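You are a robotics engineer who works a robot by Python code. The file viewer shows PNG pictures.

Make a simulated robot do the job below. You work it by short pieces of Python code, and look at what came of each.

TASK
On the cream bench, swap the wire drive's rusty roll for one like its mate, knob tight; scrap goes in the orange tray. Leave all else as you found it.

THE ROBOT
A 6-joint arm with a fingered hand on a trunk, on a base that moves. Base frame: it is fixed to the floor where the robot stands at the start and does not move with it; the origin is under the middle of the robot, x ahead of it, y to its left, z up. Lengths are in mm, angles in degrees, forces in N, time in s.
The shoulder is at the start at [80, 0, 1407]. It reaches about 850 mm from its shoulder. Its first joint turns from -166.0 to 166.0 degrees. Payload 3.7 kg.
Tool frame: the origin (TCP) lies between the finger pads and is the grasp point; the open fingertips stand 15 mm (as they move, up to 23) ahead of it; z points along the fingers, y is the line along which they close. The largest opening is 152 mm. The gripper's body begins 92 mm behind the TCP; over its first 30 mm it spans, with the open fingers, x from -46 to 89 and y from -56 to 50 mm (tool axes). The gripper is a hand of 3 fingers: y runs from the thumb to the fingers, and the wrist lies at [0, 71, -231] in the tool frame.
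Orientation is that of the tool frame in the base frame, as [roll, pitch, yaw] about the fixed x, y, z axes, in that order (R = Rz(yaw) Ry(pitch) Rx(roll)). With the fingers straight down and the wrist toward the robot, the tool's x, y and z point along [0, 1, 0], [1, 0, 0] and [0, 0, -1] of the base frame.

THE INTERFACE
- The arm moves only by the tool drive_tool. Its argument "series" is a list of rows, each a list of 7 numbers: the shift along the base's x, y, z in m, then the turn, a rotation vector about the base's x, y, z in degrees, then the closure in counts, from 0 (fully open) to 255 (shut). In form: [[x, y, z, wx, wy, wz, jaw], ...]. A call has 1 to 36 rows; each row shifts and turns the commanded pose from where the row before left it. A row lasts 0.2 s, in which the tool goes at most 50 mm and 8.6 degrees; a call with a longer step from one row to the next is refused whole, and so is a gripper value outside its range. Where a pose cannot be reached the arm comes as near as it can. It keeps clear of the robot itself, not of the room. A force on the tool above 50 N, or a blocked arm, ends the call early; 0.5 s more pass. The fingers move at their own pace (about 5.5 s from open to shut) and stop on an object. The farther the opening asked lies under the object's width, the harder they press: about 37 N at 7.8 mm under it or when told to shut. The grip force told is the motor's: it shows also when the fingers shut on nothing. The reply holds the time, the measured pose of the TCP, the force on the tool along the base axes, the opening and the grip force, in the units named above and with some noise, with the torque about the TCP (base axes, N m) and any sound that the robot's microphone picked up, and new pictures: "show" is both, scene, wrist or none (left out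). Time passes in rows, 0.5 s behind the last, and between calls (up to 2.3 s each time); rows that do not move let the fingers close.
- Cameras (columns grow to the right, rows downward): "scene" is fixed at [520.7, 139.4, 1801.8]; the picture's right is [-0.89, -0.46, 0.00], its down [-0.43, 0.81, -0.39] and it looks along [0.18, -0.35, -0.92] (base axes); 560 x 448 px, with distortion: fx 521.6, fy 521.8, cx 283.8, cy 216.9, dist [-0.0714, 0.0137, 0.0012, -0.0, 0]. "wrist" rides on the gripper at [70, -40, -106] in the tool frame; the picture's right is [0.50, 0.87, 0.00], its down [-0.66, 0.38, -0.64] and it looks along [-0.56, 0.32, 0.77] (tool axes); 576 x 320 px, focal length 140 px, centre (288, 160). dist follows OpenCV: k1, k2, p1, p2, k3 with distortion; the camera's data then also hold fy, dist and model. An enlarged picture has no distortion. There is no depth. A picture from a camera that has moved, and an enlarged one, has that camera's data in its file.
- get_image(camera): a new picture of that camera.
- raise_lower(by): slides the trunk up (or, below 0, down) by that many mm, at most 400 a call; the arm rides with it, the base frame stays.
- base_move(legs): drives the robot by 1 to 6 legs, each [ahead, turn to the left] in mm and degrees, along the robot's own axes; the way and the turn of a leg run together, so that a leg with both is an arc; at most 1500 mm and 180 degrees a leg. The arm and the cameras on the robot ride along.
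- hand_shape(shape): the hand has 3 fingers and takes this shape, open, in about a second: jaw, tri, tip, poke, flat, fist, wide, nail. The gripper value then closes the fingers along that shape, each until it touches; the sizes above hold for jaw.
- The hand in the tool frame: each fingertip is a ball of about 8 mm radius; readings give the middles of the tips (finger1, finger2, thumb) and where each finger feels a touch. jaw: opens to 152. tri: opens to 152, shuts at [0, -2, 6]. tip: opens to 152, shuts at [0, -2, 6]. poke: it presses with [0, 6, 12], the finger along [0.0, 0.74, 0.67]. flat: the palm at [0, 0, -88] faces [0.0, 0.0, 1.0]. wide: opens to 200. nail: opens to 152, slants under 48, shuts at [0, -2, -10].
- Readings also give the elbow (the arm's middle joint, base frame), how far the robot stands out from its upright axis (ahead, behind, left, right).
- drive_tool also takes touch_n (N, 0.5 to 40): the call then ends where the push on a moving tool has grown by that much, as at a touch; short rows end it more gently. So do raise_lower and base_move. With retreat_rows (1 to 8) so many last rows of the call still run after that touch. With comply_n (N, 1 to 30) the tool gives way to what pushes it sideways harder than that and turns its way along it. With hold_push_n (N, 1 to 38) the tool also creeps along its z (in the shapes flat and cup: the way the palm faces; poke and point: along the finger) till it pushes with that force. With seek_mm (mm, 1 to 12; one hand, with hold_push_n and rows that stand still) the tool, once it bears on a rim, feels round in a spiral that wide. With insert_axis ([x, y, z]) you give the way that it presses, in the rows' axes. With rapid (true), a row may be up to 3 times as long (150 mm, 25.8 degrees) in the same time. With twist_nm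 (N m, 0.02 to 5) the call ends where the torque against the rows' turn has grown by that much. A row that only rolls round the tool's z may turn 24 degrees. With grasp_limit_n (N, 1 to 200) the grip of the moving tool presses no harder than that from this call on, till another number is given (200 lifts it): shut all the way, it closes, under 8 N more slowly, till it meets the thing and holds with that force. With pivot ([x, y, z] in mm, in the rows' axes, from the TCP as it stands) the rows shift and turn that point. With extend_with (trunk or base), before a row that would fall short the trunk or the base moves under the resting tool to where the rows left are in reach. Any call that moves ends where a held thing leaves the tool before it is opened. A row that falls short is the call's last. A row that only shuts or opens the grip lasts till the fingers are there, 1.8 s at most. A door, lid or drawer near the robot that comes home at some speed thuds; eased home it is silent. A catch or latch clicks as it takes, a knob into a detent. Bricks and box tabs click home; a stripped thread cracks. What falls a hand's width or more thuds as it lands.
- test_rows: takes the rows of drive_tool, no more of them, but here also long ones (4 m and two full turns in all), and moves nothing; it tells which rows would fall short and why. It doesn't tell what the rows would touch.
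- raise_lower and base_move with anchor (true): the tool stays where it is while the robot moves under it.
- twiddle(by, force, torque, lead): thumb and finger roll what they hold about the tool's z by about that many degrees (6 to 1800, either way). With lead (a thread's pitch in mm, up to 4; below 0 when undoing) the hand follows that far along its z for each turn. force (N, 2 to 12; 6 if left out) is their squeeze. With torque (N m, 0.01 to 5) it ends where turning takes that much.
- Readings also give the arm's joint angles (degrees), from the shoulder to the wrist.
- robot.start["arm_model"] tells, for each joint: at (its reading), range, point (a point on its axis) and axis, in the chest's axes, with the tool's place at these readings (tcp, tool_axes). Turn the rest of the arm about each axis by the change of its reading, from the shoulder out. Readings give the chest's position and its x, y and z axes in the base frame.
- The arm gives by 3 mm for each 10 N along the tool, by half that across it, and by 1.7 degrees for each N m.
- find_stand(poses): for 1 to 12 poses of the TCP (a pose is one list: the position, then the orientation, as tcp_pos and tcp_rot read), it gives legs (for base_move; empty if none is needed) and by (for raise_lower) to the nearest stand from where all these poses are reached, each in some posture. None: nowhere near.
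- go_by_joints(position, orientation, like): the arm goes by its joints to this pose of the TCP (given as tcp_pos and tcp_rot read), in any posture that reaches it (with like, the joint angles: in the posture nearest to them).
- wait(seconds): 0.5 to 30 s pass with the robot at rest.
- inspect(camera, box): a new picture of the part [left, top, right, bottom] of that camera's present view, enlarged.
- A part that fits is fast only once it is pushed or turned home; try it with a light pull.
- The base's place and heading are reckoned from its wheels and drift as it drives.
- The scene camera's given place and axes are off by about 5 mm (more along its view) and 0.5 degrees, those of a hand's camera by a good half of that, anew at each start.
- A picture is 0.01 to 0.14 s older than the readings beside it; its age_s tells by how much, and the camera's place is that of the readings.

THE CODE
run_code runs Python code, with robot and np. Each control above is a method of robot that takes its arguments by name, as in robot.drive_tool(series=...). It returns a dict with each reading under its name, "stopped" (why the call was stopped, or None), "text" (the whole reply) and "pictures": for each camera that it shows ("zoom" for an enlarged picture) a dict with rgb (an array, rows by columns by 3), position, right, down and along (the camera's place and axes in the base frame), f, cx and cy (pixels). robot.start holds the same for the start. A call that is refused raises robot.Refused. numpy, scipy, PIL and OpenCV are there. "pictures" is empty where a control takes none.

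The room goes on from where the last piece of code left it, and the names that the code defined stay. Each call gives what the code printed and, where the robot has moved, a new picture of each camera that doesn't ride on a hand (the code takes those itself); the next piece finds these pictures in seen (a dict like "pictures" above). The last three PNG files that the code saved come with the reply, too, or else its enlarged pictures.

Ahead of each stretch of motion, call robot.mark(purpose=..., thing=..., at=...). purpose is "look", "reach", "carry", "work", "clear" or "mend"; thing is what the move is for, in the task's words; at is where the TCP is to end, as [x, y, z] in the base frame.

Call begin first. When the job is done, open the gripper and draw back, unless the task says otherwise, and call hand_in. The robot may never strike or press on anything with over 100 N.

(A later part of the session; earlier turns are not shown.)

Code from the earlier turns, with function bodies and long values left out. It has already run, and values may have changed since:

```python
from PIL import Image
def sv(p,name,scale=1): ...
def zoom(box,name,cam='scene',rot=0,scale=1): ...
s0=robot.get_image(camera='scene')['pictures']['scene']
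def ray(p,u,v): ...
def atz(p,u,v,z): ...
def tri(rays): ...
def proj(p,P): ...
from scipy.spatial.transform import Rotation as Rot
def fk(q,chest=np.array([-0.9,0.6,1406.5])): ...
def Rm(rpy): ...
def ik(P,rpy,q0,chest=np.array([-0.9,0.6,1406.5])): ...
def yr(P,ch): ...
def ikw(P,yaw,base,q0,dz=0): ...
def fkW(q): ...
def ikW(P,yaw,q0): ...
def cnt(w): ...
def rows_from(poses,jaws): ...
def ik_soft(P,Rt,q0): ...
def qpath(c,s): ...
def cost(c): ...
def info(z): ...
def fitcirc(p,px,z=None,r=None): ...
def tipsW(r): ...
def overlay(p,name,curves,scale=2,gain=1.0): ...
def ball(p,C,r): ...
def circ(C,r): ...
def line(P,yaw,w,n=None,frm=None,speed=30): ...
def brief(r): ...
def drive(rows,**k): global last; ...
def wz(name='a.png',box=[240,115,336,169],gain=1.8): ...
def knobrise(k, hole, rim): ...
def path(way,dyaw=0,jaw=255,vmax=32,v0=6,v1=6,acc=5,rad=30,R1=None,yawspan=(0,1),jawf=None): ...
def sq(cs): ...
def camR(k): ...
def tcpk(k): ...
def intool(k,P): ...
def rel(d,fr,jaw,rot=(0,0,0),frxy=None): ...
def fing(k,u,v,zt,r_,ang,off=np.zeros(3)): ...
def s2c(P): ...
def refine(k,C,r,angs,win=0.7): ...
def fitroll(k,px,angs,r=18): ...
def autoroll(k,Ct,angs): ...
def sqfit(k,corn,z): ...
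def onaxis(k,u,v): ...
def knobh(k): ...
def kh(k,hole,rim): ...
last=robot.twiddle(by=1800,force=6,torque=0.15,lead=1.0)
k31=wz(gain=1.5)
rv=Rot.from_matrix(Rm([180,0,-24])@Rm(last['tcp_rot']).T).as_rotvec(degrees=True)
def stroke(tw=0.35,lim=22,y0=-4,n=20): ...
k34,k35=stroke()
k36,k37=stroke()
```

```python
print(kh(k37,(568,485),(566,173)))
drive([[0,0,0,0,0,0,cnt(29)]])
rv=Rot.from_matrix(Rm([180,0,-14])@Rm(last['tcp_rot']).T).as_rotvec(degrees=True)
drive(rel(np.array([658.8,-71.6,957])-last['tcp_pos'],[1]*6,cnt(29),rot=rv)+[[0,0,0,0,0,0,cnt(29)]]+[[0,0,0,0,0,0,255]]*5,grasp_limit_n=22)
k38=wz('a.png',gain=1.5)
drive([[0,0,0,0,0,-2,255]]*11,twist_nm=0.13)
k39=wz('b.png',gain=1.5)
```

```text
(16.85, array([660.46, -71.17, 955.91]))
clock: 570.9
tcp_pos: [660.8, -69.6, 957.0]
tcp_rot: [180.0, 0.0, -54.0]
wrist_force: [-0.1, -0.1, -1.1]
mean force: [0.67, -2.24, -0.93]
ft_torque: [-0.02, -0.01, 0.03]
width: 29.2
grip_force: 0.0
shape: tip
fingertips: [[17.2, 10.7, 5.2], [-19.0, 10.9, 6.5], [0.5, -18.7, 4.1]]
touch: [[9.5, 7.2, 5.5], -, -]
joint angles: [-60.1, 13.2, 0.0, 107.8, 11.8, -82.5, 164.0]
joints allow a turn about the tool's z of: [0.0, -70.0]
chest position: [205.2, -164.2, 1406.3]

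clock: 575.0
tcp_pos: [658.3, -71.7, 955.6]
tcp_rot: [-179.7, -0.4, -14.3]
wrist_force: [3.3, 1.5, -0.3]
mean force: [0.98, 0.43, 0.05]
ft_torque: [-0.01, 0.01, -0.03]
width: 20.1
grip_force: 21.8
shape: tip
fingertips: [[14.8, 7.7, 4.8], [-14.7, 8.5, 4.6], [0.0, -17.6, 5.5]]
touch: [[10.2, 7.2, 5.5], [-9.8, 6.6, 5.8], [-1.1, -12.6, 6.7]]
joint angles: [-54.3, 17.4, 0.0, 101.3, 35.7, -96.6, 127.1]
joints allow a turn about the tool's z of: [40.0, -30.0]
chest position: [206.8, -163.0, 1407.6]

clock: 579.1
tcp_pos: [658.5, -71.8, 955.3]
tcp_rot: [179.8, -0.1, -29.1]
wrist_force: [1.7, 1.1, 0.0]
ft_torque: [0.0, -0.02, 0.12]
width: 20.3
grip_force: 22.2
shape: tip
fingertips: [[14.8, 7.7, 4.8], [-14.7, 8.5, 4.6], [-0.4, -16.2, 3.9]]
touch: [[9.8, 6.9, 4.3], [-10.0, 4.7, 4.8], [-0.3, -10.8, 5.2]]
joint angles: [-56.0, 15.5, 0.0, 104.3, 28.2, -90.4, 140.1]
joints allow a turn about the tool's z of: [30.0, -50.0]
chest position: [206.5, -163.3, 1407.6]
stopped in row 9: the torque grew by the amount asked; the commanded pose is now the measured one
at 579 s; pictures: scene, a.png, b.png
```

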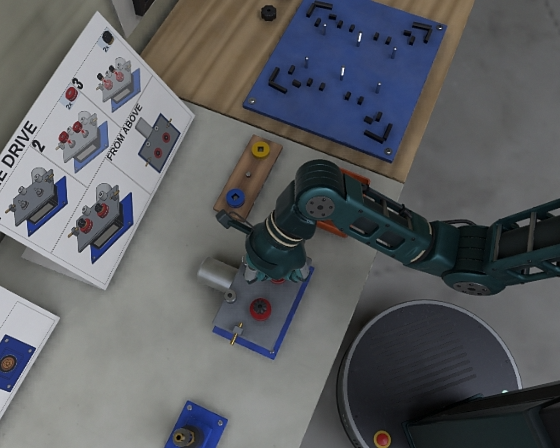

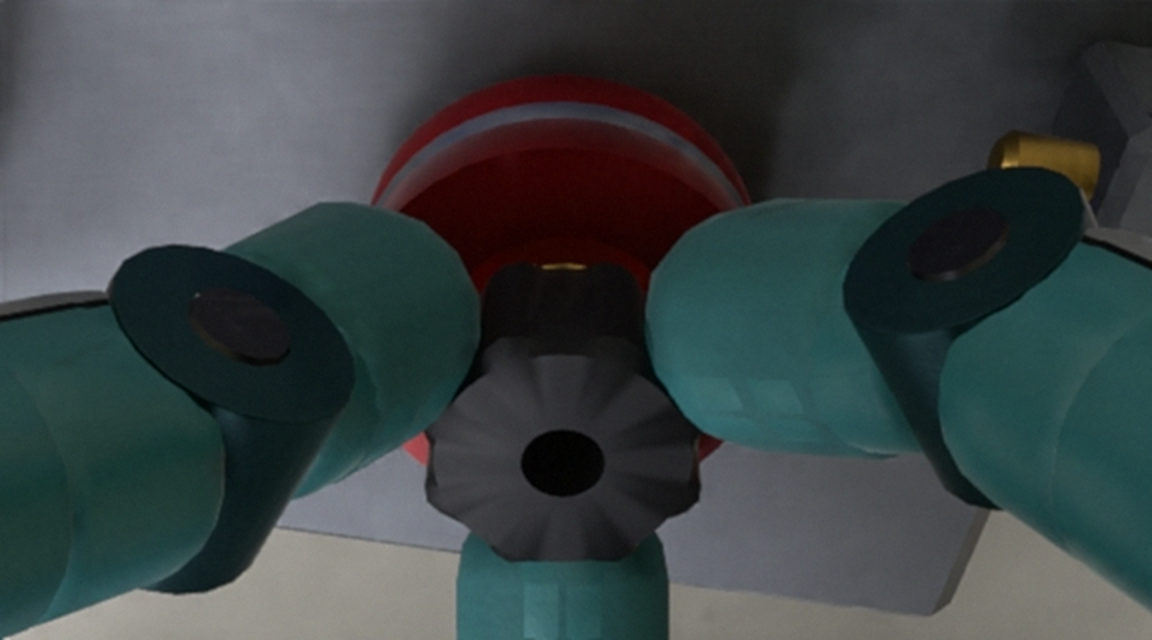

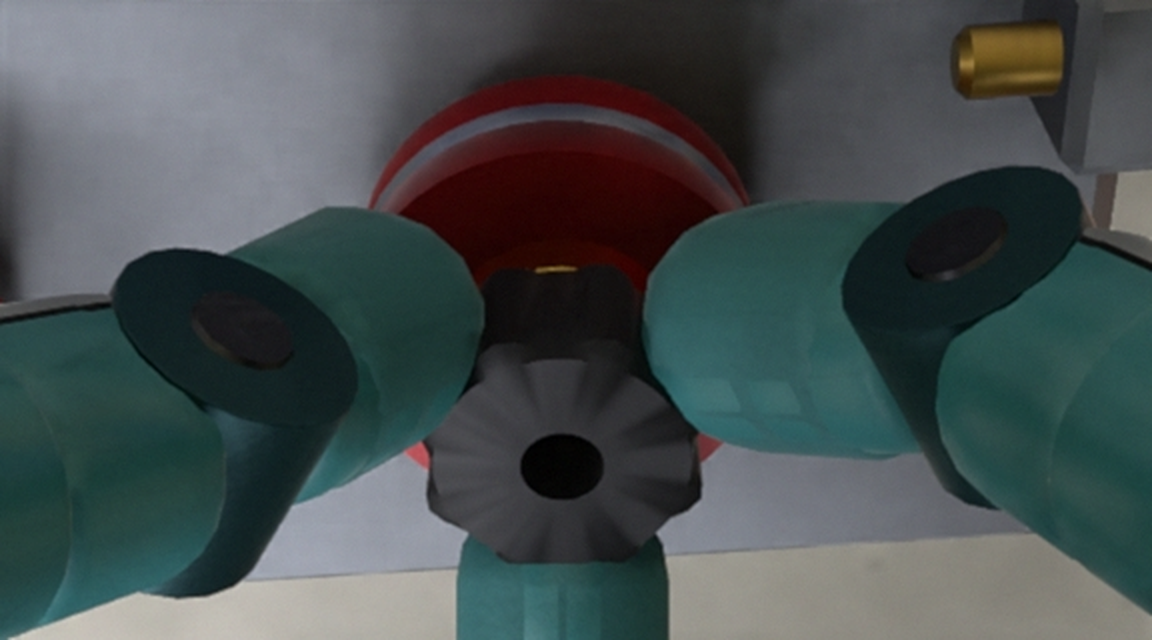

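```python
drive([[0,0,0,0,0,-2,255]]*12,twist_nm=0.22,grasp_limit_n=30)
k40=wz('b.png',gain=1.5)
```

```text
clock: 583.0
tcp_pos: [658.1, -72.2, 955.1]
tcp_rot: [179.8, -0.1, -52.4]
wrist_force: [1.8, 0.8, -1.4]
ft_torque: [-0.01, 0.0, 0.25]
width: 20.3
grip_force: 30.2
shape: tip
fingertips: [[13.6, 7.5, 4.5], [-14.7, 8.5, 4.6], [-0.4, -16.2, 3.9]]
touch: [[10.3, 5.9, 4.6], [-10.3, 4.9, 5.2], [-0.2, -11.4, 5.1]]
joint angles: [-59.7, 13.0, 0.0, 107.9, 12.9, -83.2, 162.3]
joints allow a turn about the tool's z of: [0.0, -70.0]
chest position: [206.4, -163.3, 1407.6]
at 583 s; pictures: scene, b.png
```

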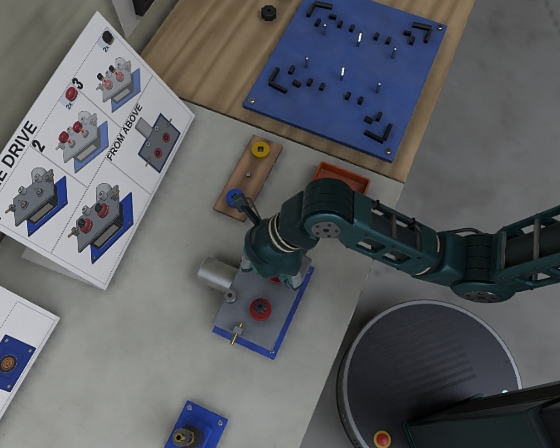

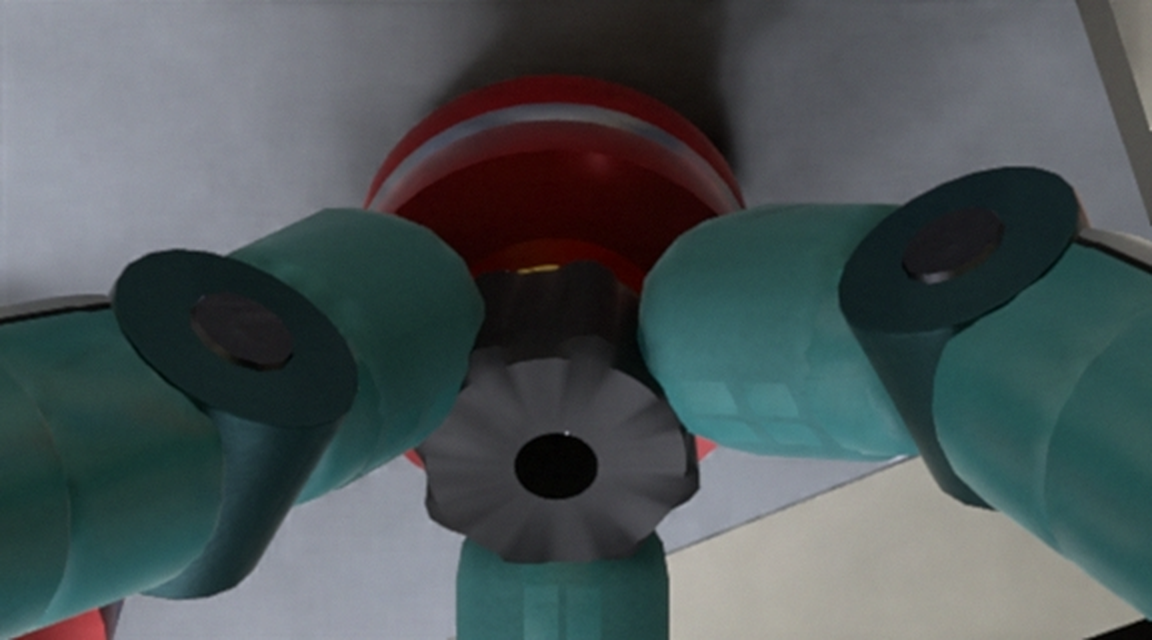

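```python
drive([[0,0,0,0,0,0,cnt(29)]]*3)
rv=Rot.from_matrix(Rm([180,0,-24])@Rm(last['tcp_rot']).T).as_rotvec(degrees=True)
drive(rel([0,0,0],[1]*4,cnt(29),rot=rv)+[[0,0,0,0,0,0,cnt(29)]]+[[0,0,0,0,0,0,255]]*6,grasp_limit_n=35)
k41=wz('a.png',gain=1.5)
drive([[0,0,0,0,0,-2,255]]*15,twist_nm=0.38)
k42=wz('b.png',gain=1.5)
```

```text
clock: 585.3
tcp_pos: [658.3, -72.1, 955.8]
tcp_rot: [179.7, -0.1, -52.8]
wrist_force: [0.7, -0.2, -0.7]
mean force: [0.39, 0.31, -0.25]
ft_torque: [0.05, 0.0, -0.01]
width: 29.9
grip_force: 0.0
shape: tip
fingertips: [[18.8, 11.3, 5.7], [-18.4, 10.2, 5.2], [-0.2, -23.3, 5.8]]
joint angles: [-59.8, 13.2, 0.0, 107.8, 12.6, -83.2, 162.8]
joints allow a turn about the tool's z of: [0.0, -70.0]
chest position: [205.0, -164.3, 1407.0]

clock: 588.4
tcp_pos: [657.4, -69.8, 955.3]
tcp_rot: [-179.9, 0.0, -24.4]
wrist_force: [-0.9, 2.6, 0.3]
mean force: [-0.44, 1.36, 0.09]
ft_torque: [-0.01, 0.0, -0.07]
width: 21.1
grip_force: 34.9
shape: tip
fingertips: [[15.6, 9.7, 5.5], [-13.7, 8.0, 3.9], [0.3, -14.7, 4.0]]
touch: [[11.1, 5.7, 5.1], [-8.7, 6.6, 3.3], [1.4, -10.2, 4.2]]
joint angles: [-55.4, 15.9, 0.0, 103.1, 31.0, -91.7, 135.7]
joints allow a turn about the tool's z of: [30.0, -40.0]
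chest position: [205.7, -163.4, 1406.2]

clock: 592.3
tcp_pos: [658.8, -71.0, 953.5]
tcp_rot: [-179.8, -0.1, -44.1]
wrist_force: [1.4, 2.6, -0.2]
ft_torque: [-0.02, -0.03, 0.29]
width: 21.0
grip_force: 34.7
shape: tip
fingertips: [[15.6, 9.7, 5.5], [-13.7, 8.0, 3.9], [0.3, -14.7, 4.0]]
touch: [[11.2, 7.4, 4.1], [-8.8, 5.7, 4.3], [0.9, -10.0, 3.1]]
joint angles: [-58.5, 13.5, 0.0, 106.8, 18.8, -84.3, 154.2]
joints allow a turn about the tool's z of: [10.0, -60.0]
chest position: [205.9, -163.9, 1406.3]
stopped in row 12: the torque grew by the amount asked; the commanded pose is now the measured one
at 592 s; pictures: scene, a.png, b.png
```

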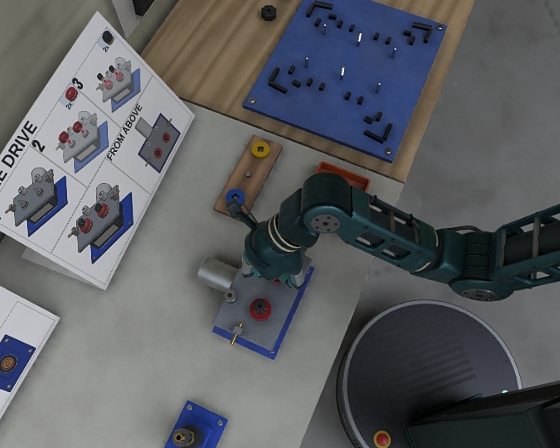

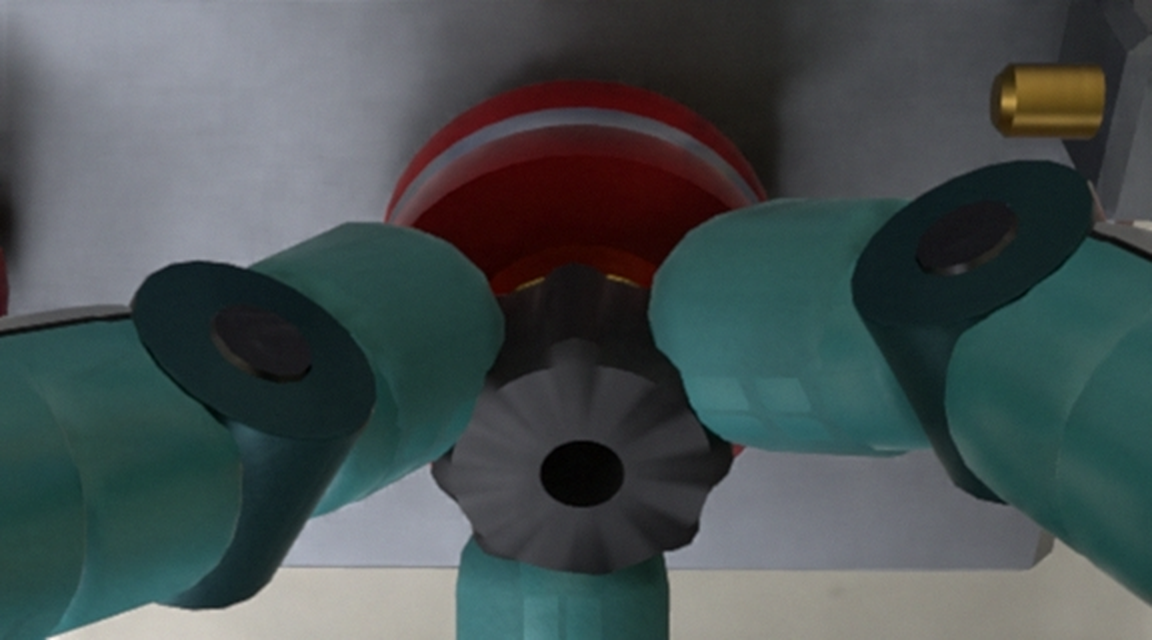

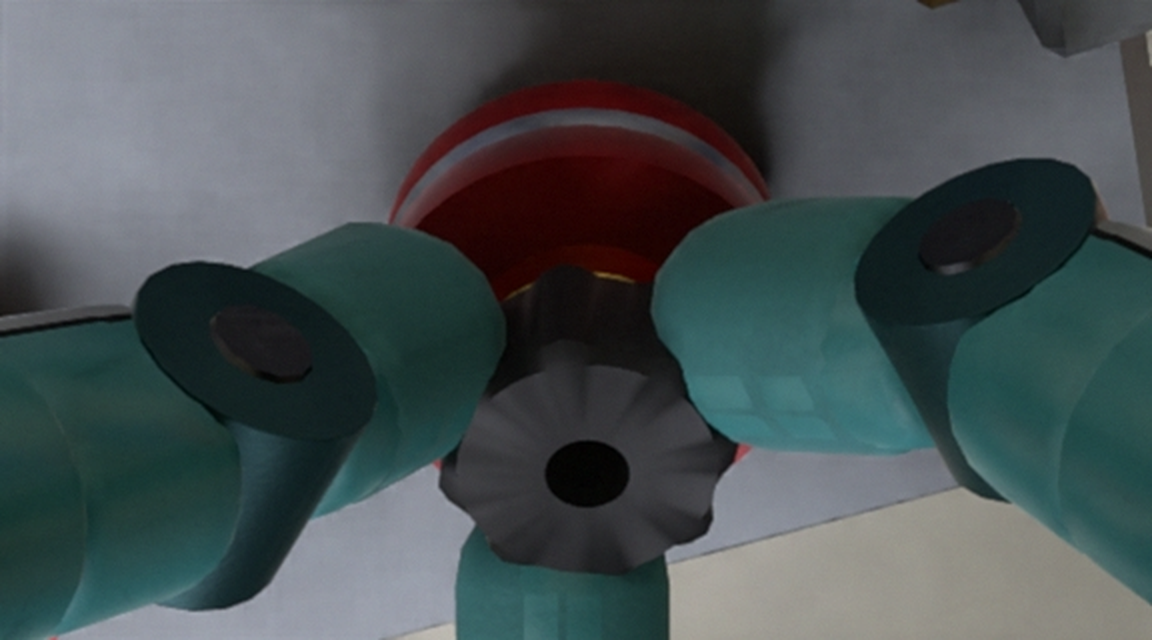

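```python
drive([[0,0,0,0,0,-2,255]]*5,twist_nm=0.1)
k43=wz('a.png',gain=1.5)
robot.mark(purpose='clear',thing='knob',at=[625,-205,1020])
drive([[0,0,0,0,0,0,cnt(38)]]*2,grasp_limit_n=200)
assert not last.get('touch') or last['width']>30
p0=last['tcp_pos']
rows=path([[p0[0],p0[1],1010],[625,-205,1020]],v0=5,rad=30,jaw=cnt(75))
tr=robot.test_rows(series=rows)['text'];print(tr);assert tr.startswith('every row')
drive(rows)
zr5=zoom([257,252,297,292],'b.png',scale=2)
zoom([185,225,335,365],'c.png',scale=2);
```

```text
clock: 593.4
tcp_pos: [658.9, -70.9, 953.4]
tcp_rot: [-180.0, -0.5, -46.8]
wrist_force: [1.8, 0.9, -0.1]
ft_torque: [-0.06, -0.01, 0.29]
width: 21.1
grip_force: 34.9
shape: tip
fingertips: [[15.6, 9.7, 5.5], [-13.7, 8.0, 3.9], [0.3, -13.8, 3.2]]
touch: [[11.1, 7.0, 5.2], [-9.8, 6.9, 3.9], [0.7, -9.3, 3.1]]
joint angles: [-59.1, 13.3, 0.0, 107.1, 16.7, -83.6, 156.8]
joints allow a turn about the tool's z of: [10.0, -70.0]
chest position: [205.9, -163.7, 1406.2]
stopped in row 3: the torque grew by the amount asked; the commanded pose is now the measured one

clock: 594.8
tcp_pos: [658.6, -71.0, 952.5]
tcp_rot: [180.0, -0.2, -47.5]
wrist_force: [0.0, -0.3, -0.2]
mean force: [0.79, 0.83, 0.24]
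ft_torque: [-0.04, 0.0, 0.0]
width: 38.3
grip_force: 0.0
shape: tip
fingertips: [[22.7, 13.1, 5.9], [-23.4, 13.1, 6.4], [0.0, -27.2, 5.7]]
joint angles: [-59.1, 13.3, 0.0, 107.2, 16.4, -83.7, 157.3]
joints allow a turn about the tool's z of: [10.0, -70.0]
chest position: [205.3, -163.8, 1406.8]

every row is in reach
fingertips at the last pose, as now bent (base frame): [[630.0, -230.0, 1016.0], [599.0, -197.0, 1016.0], [644.0, -186.0, 1016.0]]
clock: 597.6
tcp_pos: [624.0, -204.2, 1021.3]
tcp_rot: [-179.9, -0.2, -47.4]
wrist_force: [-0.2, -0.3, 0.9]
ft_torque: [-0.01, 0.02, -0.01]
width: 74.6
grip_force: 0.2
shape: tip
fingertips: [[39.0, 23.3, 6.0], [-38.7, 23.1, 5.9], [0.4, -46.4, 5.5]]
joint angles: [-36.5, 12.5, 0.0, 125.6, 30.2, -106.5, 148.1]
joints allow a turn about the tool's z of: [30.0, -20.0]
chest position: [205.2, -164.1, 1406.8]
at 598 s; pictures: scene, a.png, b.png, c.png
```

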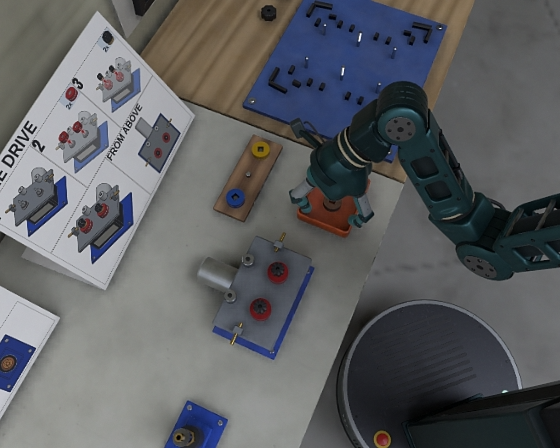

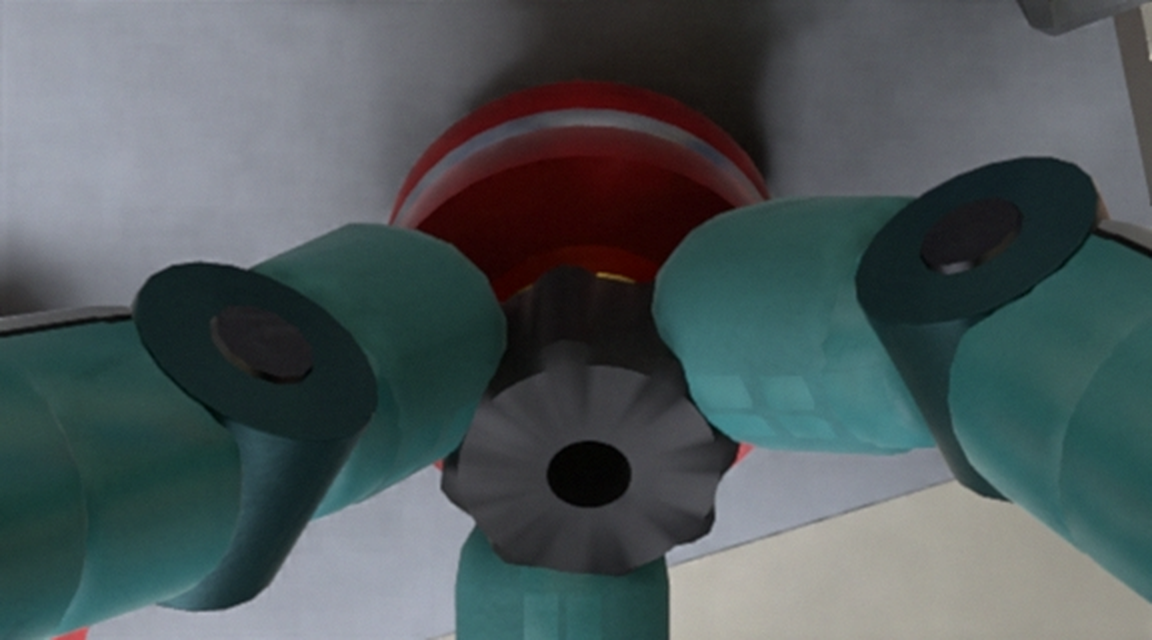

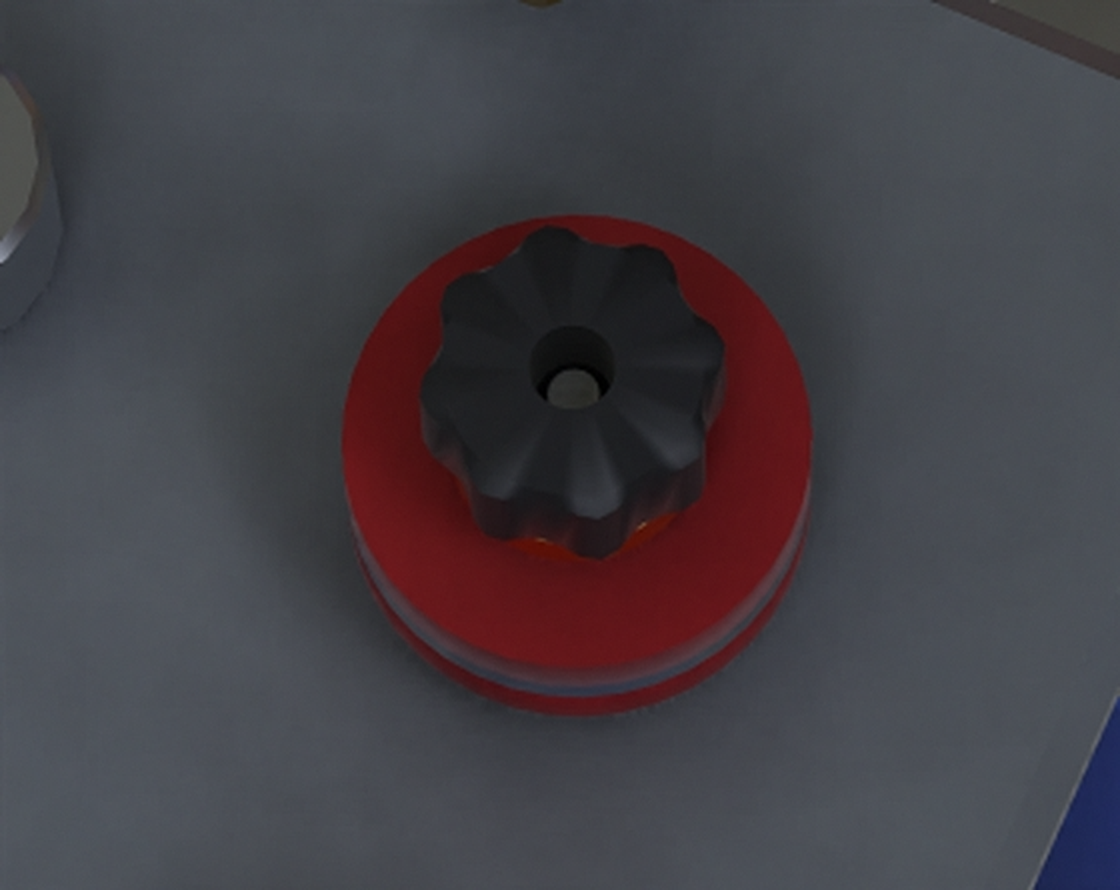

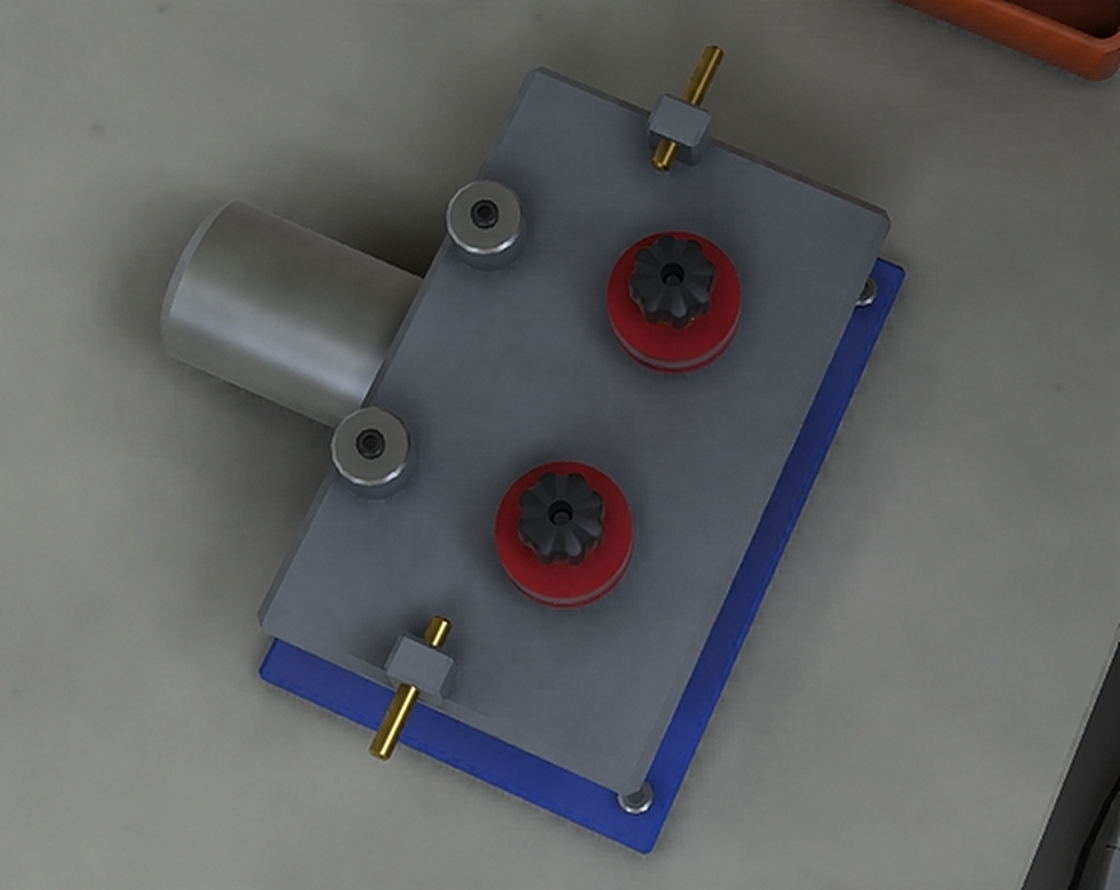

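```python
s1=robot.get_image(camera='scene')['pictures']['scene']
Image.fromarray(np.clip(np.abs(s1['rgb'].astype(int)-s0['rgb'].astype(int))*3,0,255).astype('uint8')).resize((1120,896)).save('a.png')
sv(robot.get_image(camera='wrist')['pictures']['wrist'],'b.png',2)
```

```text
at 598 s; pictures: a.png, b.png
```

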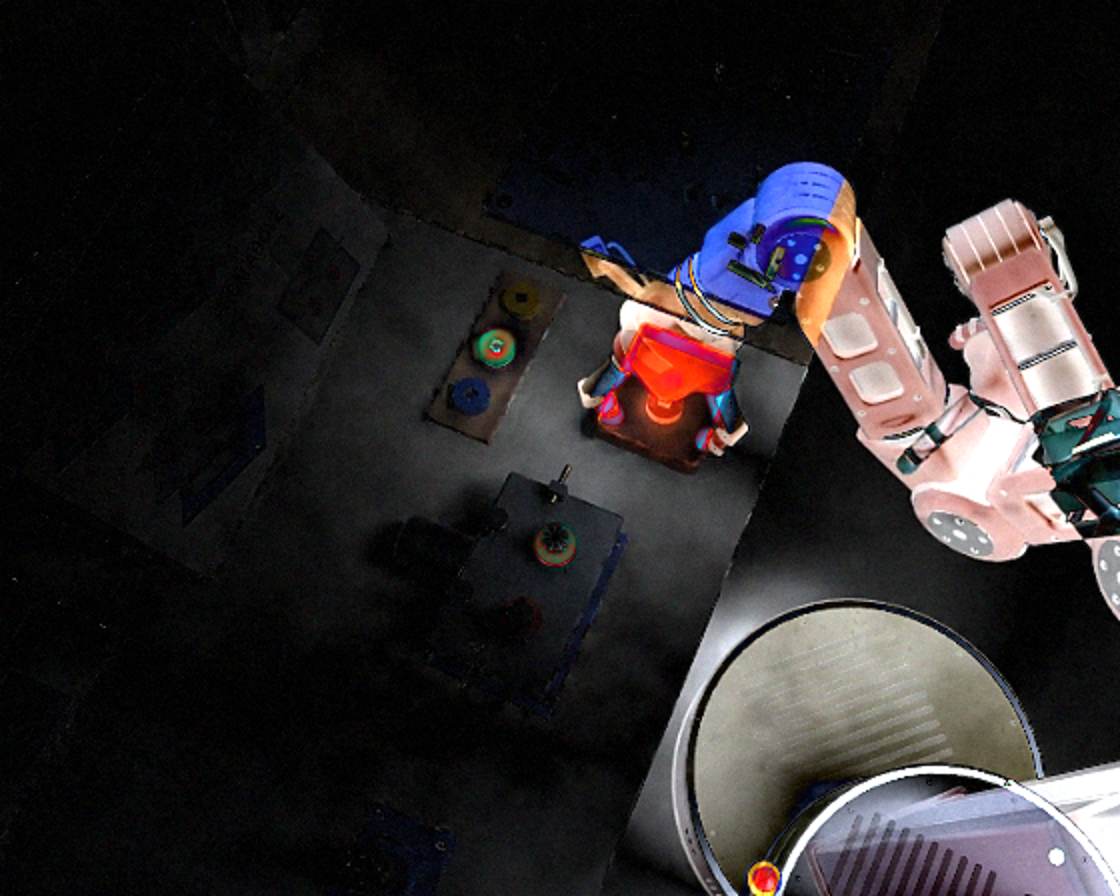

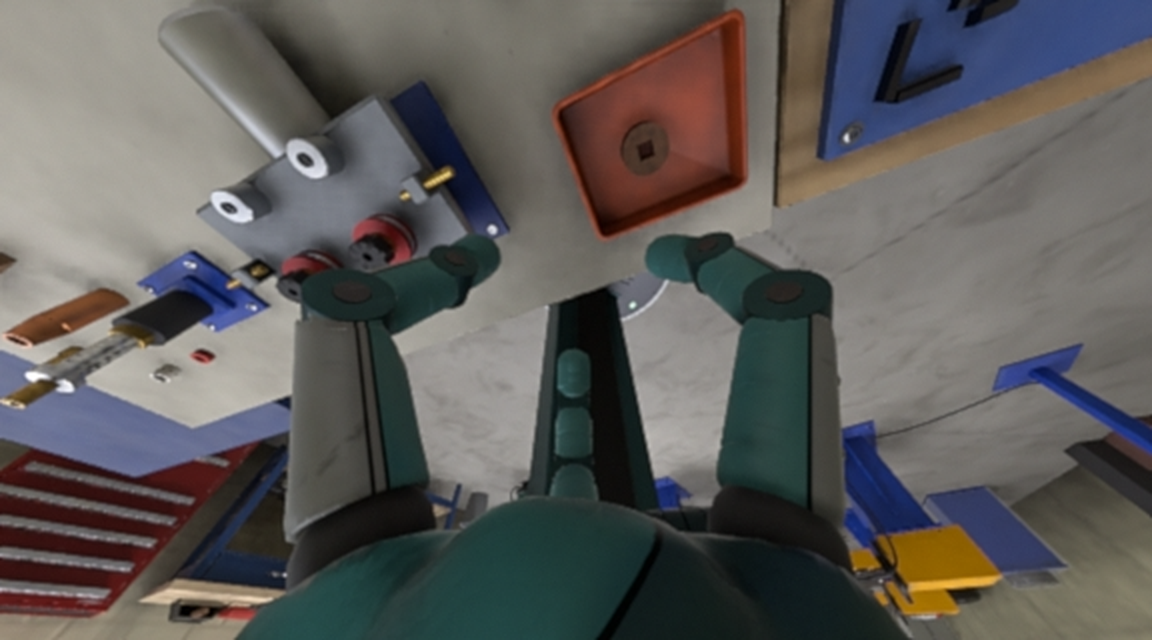

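Request:
hand_in()

```text
Handed in.
```

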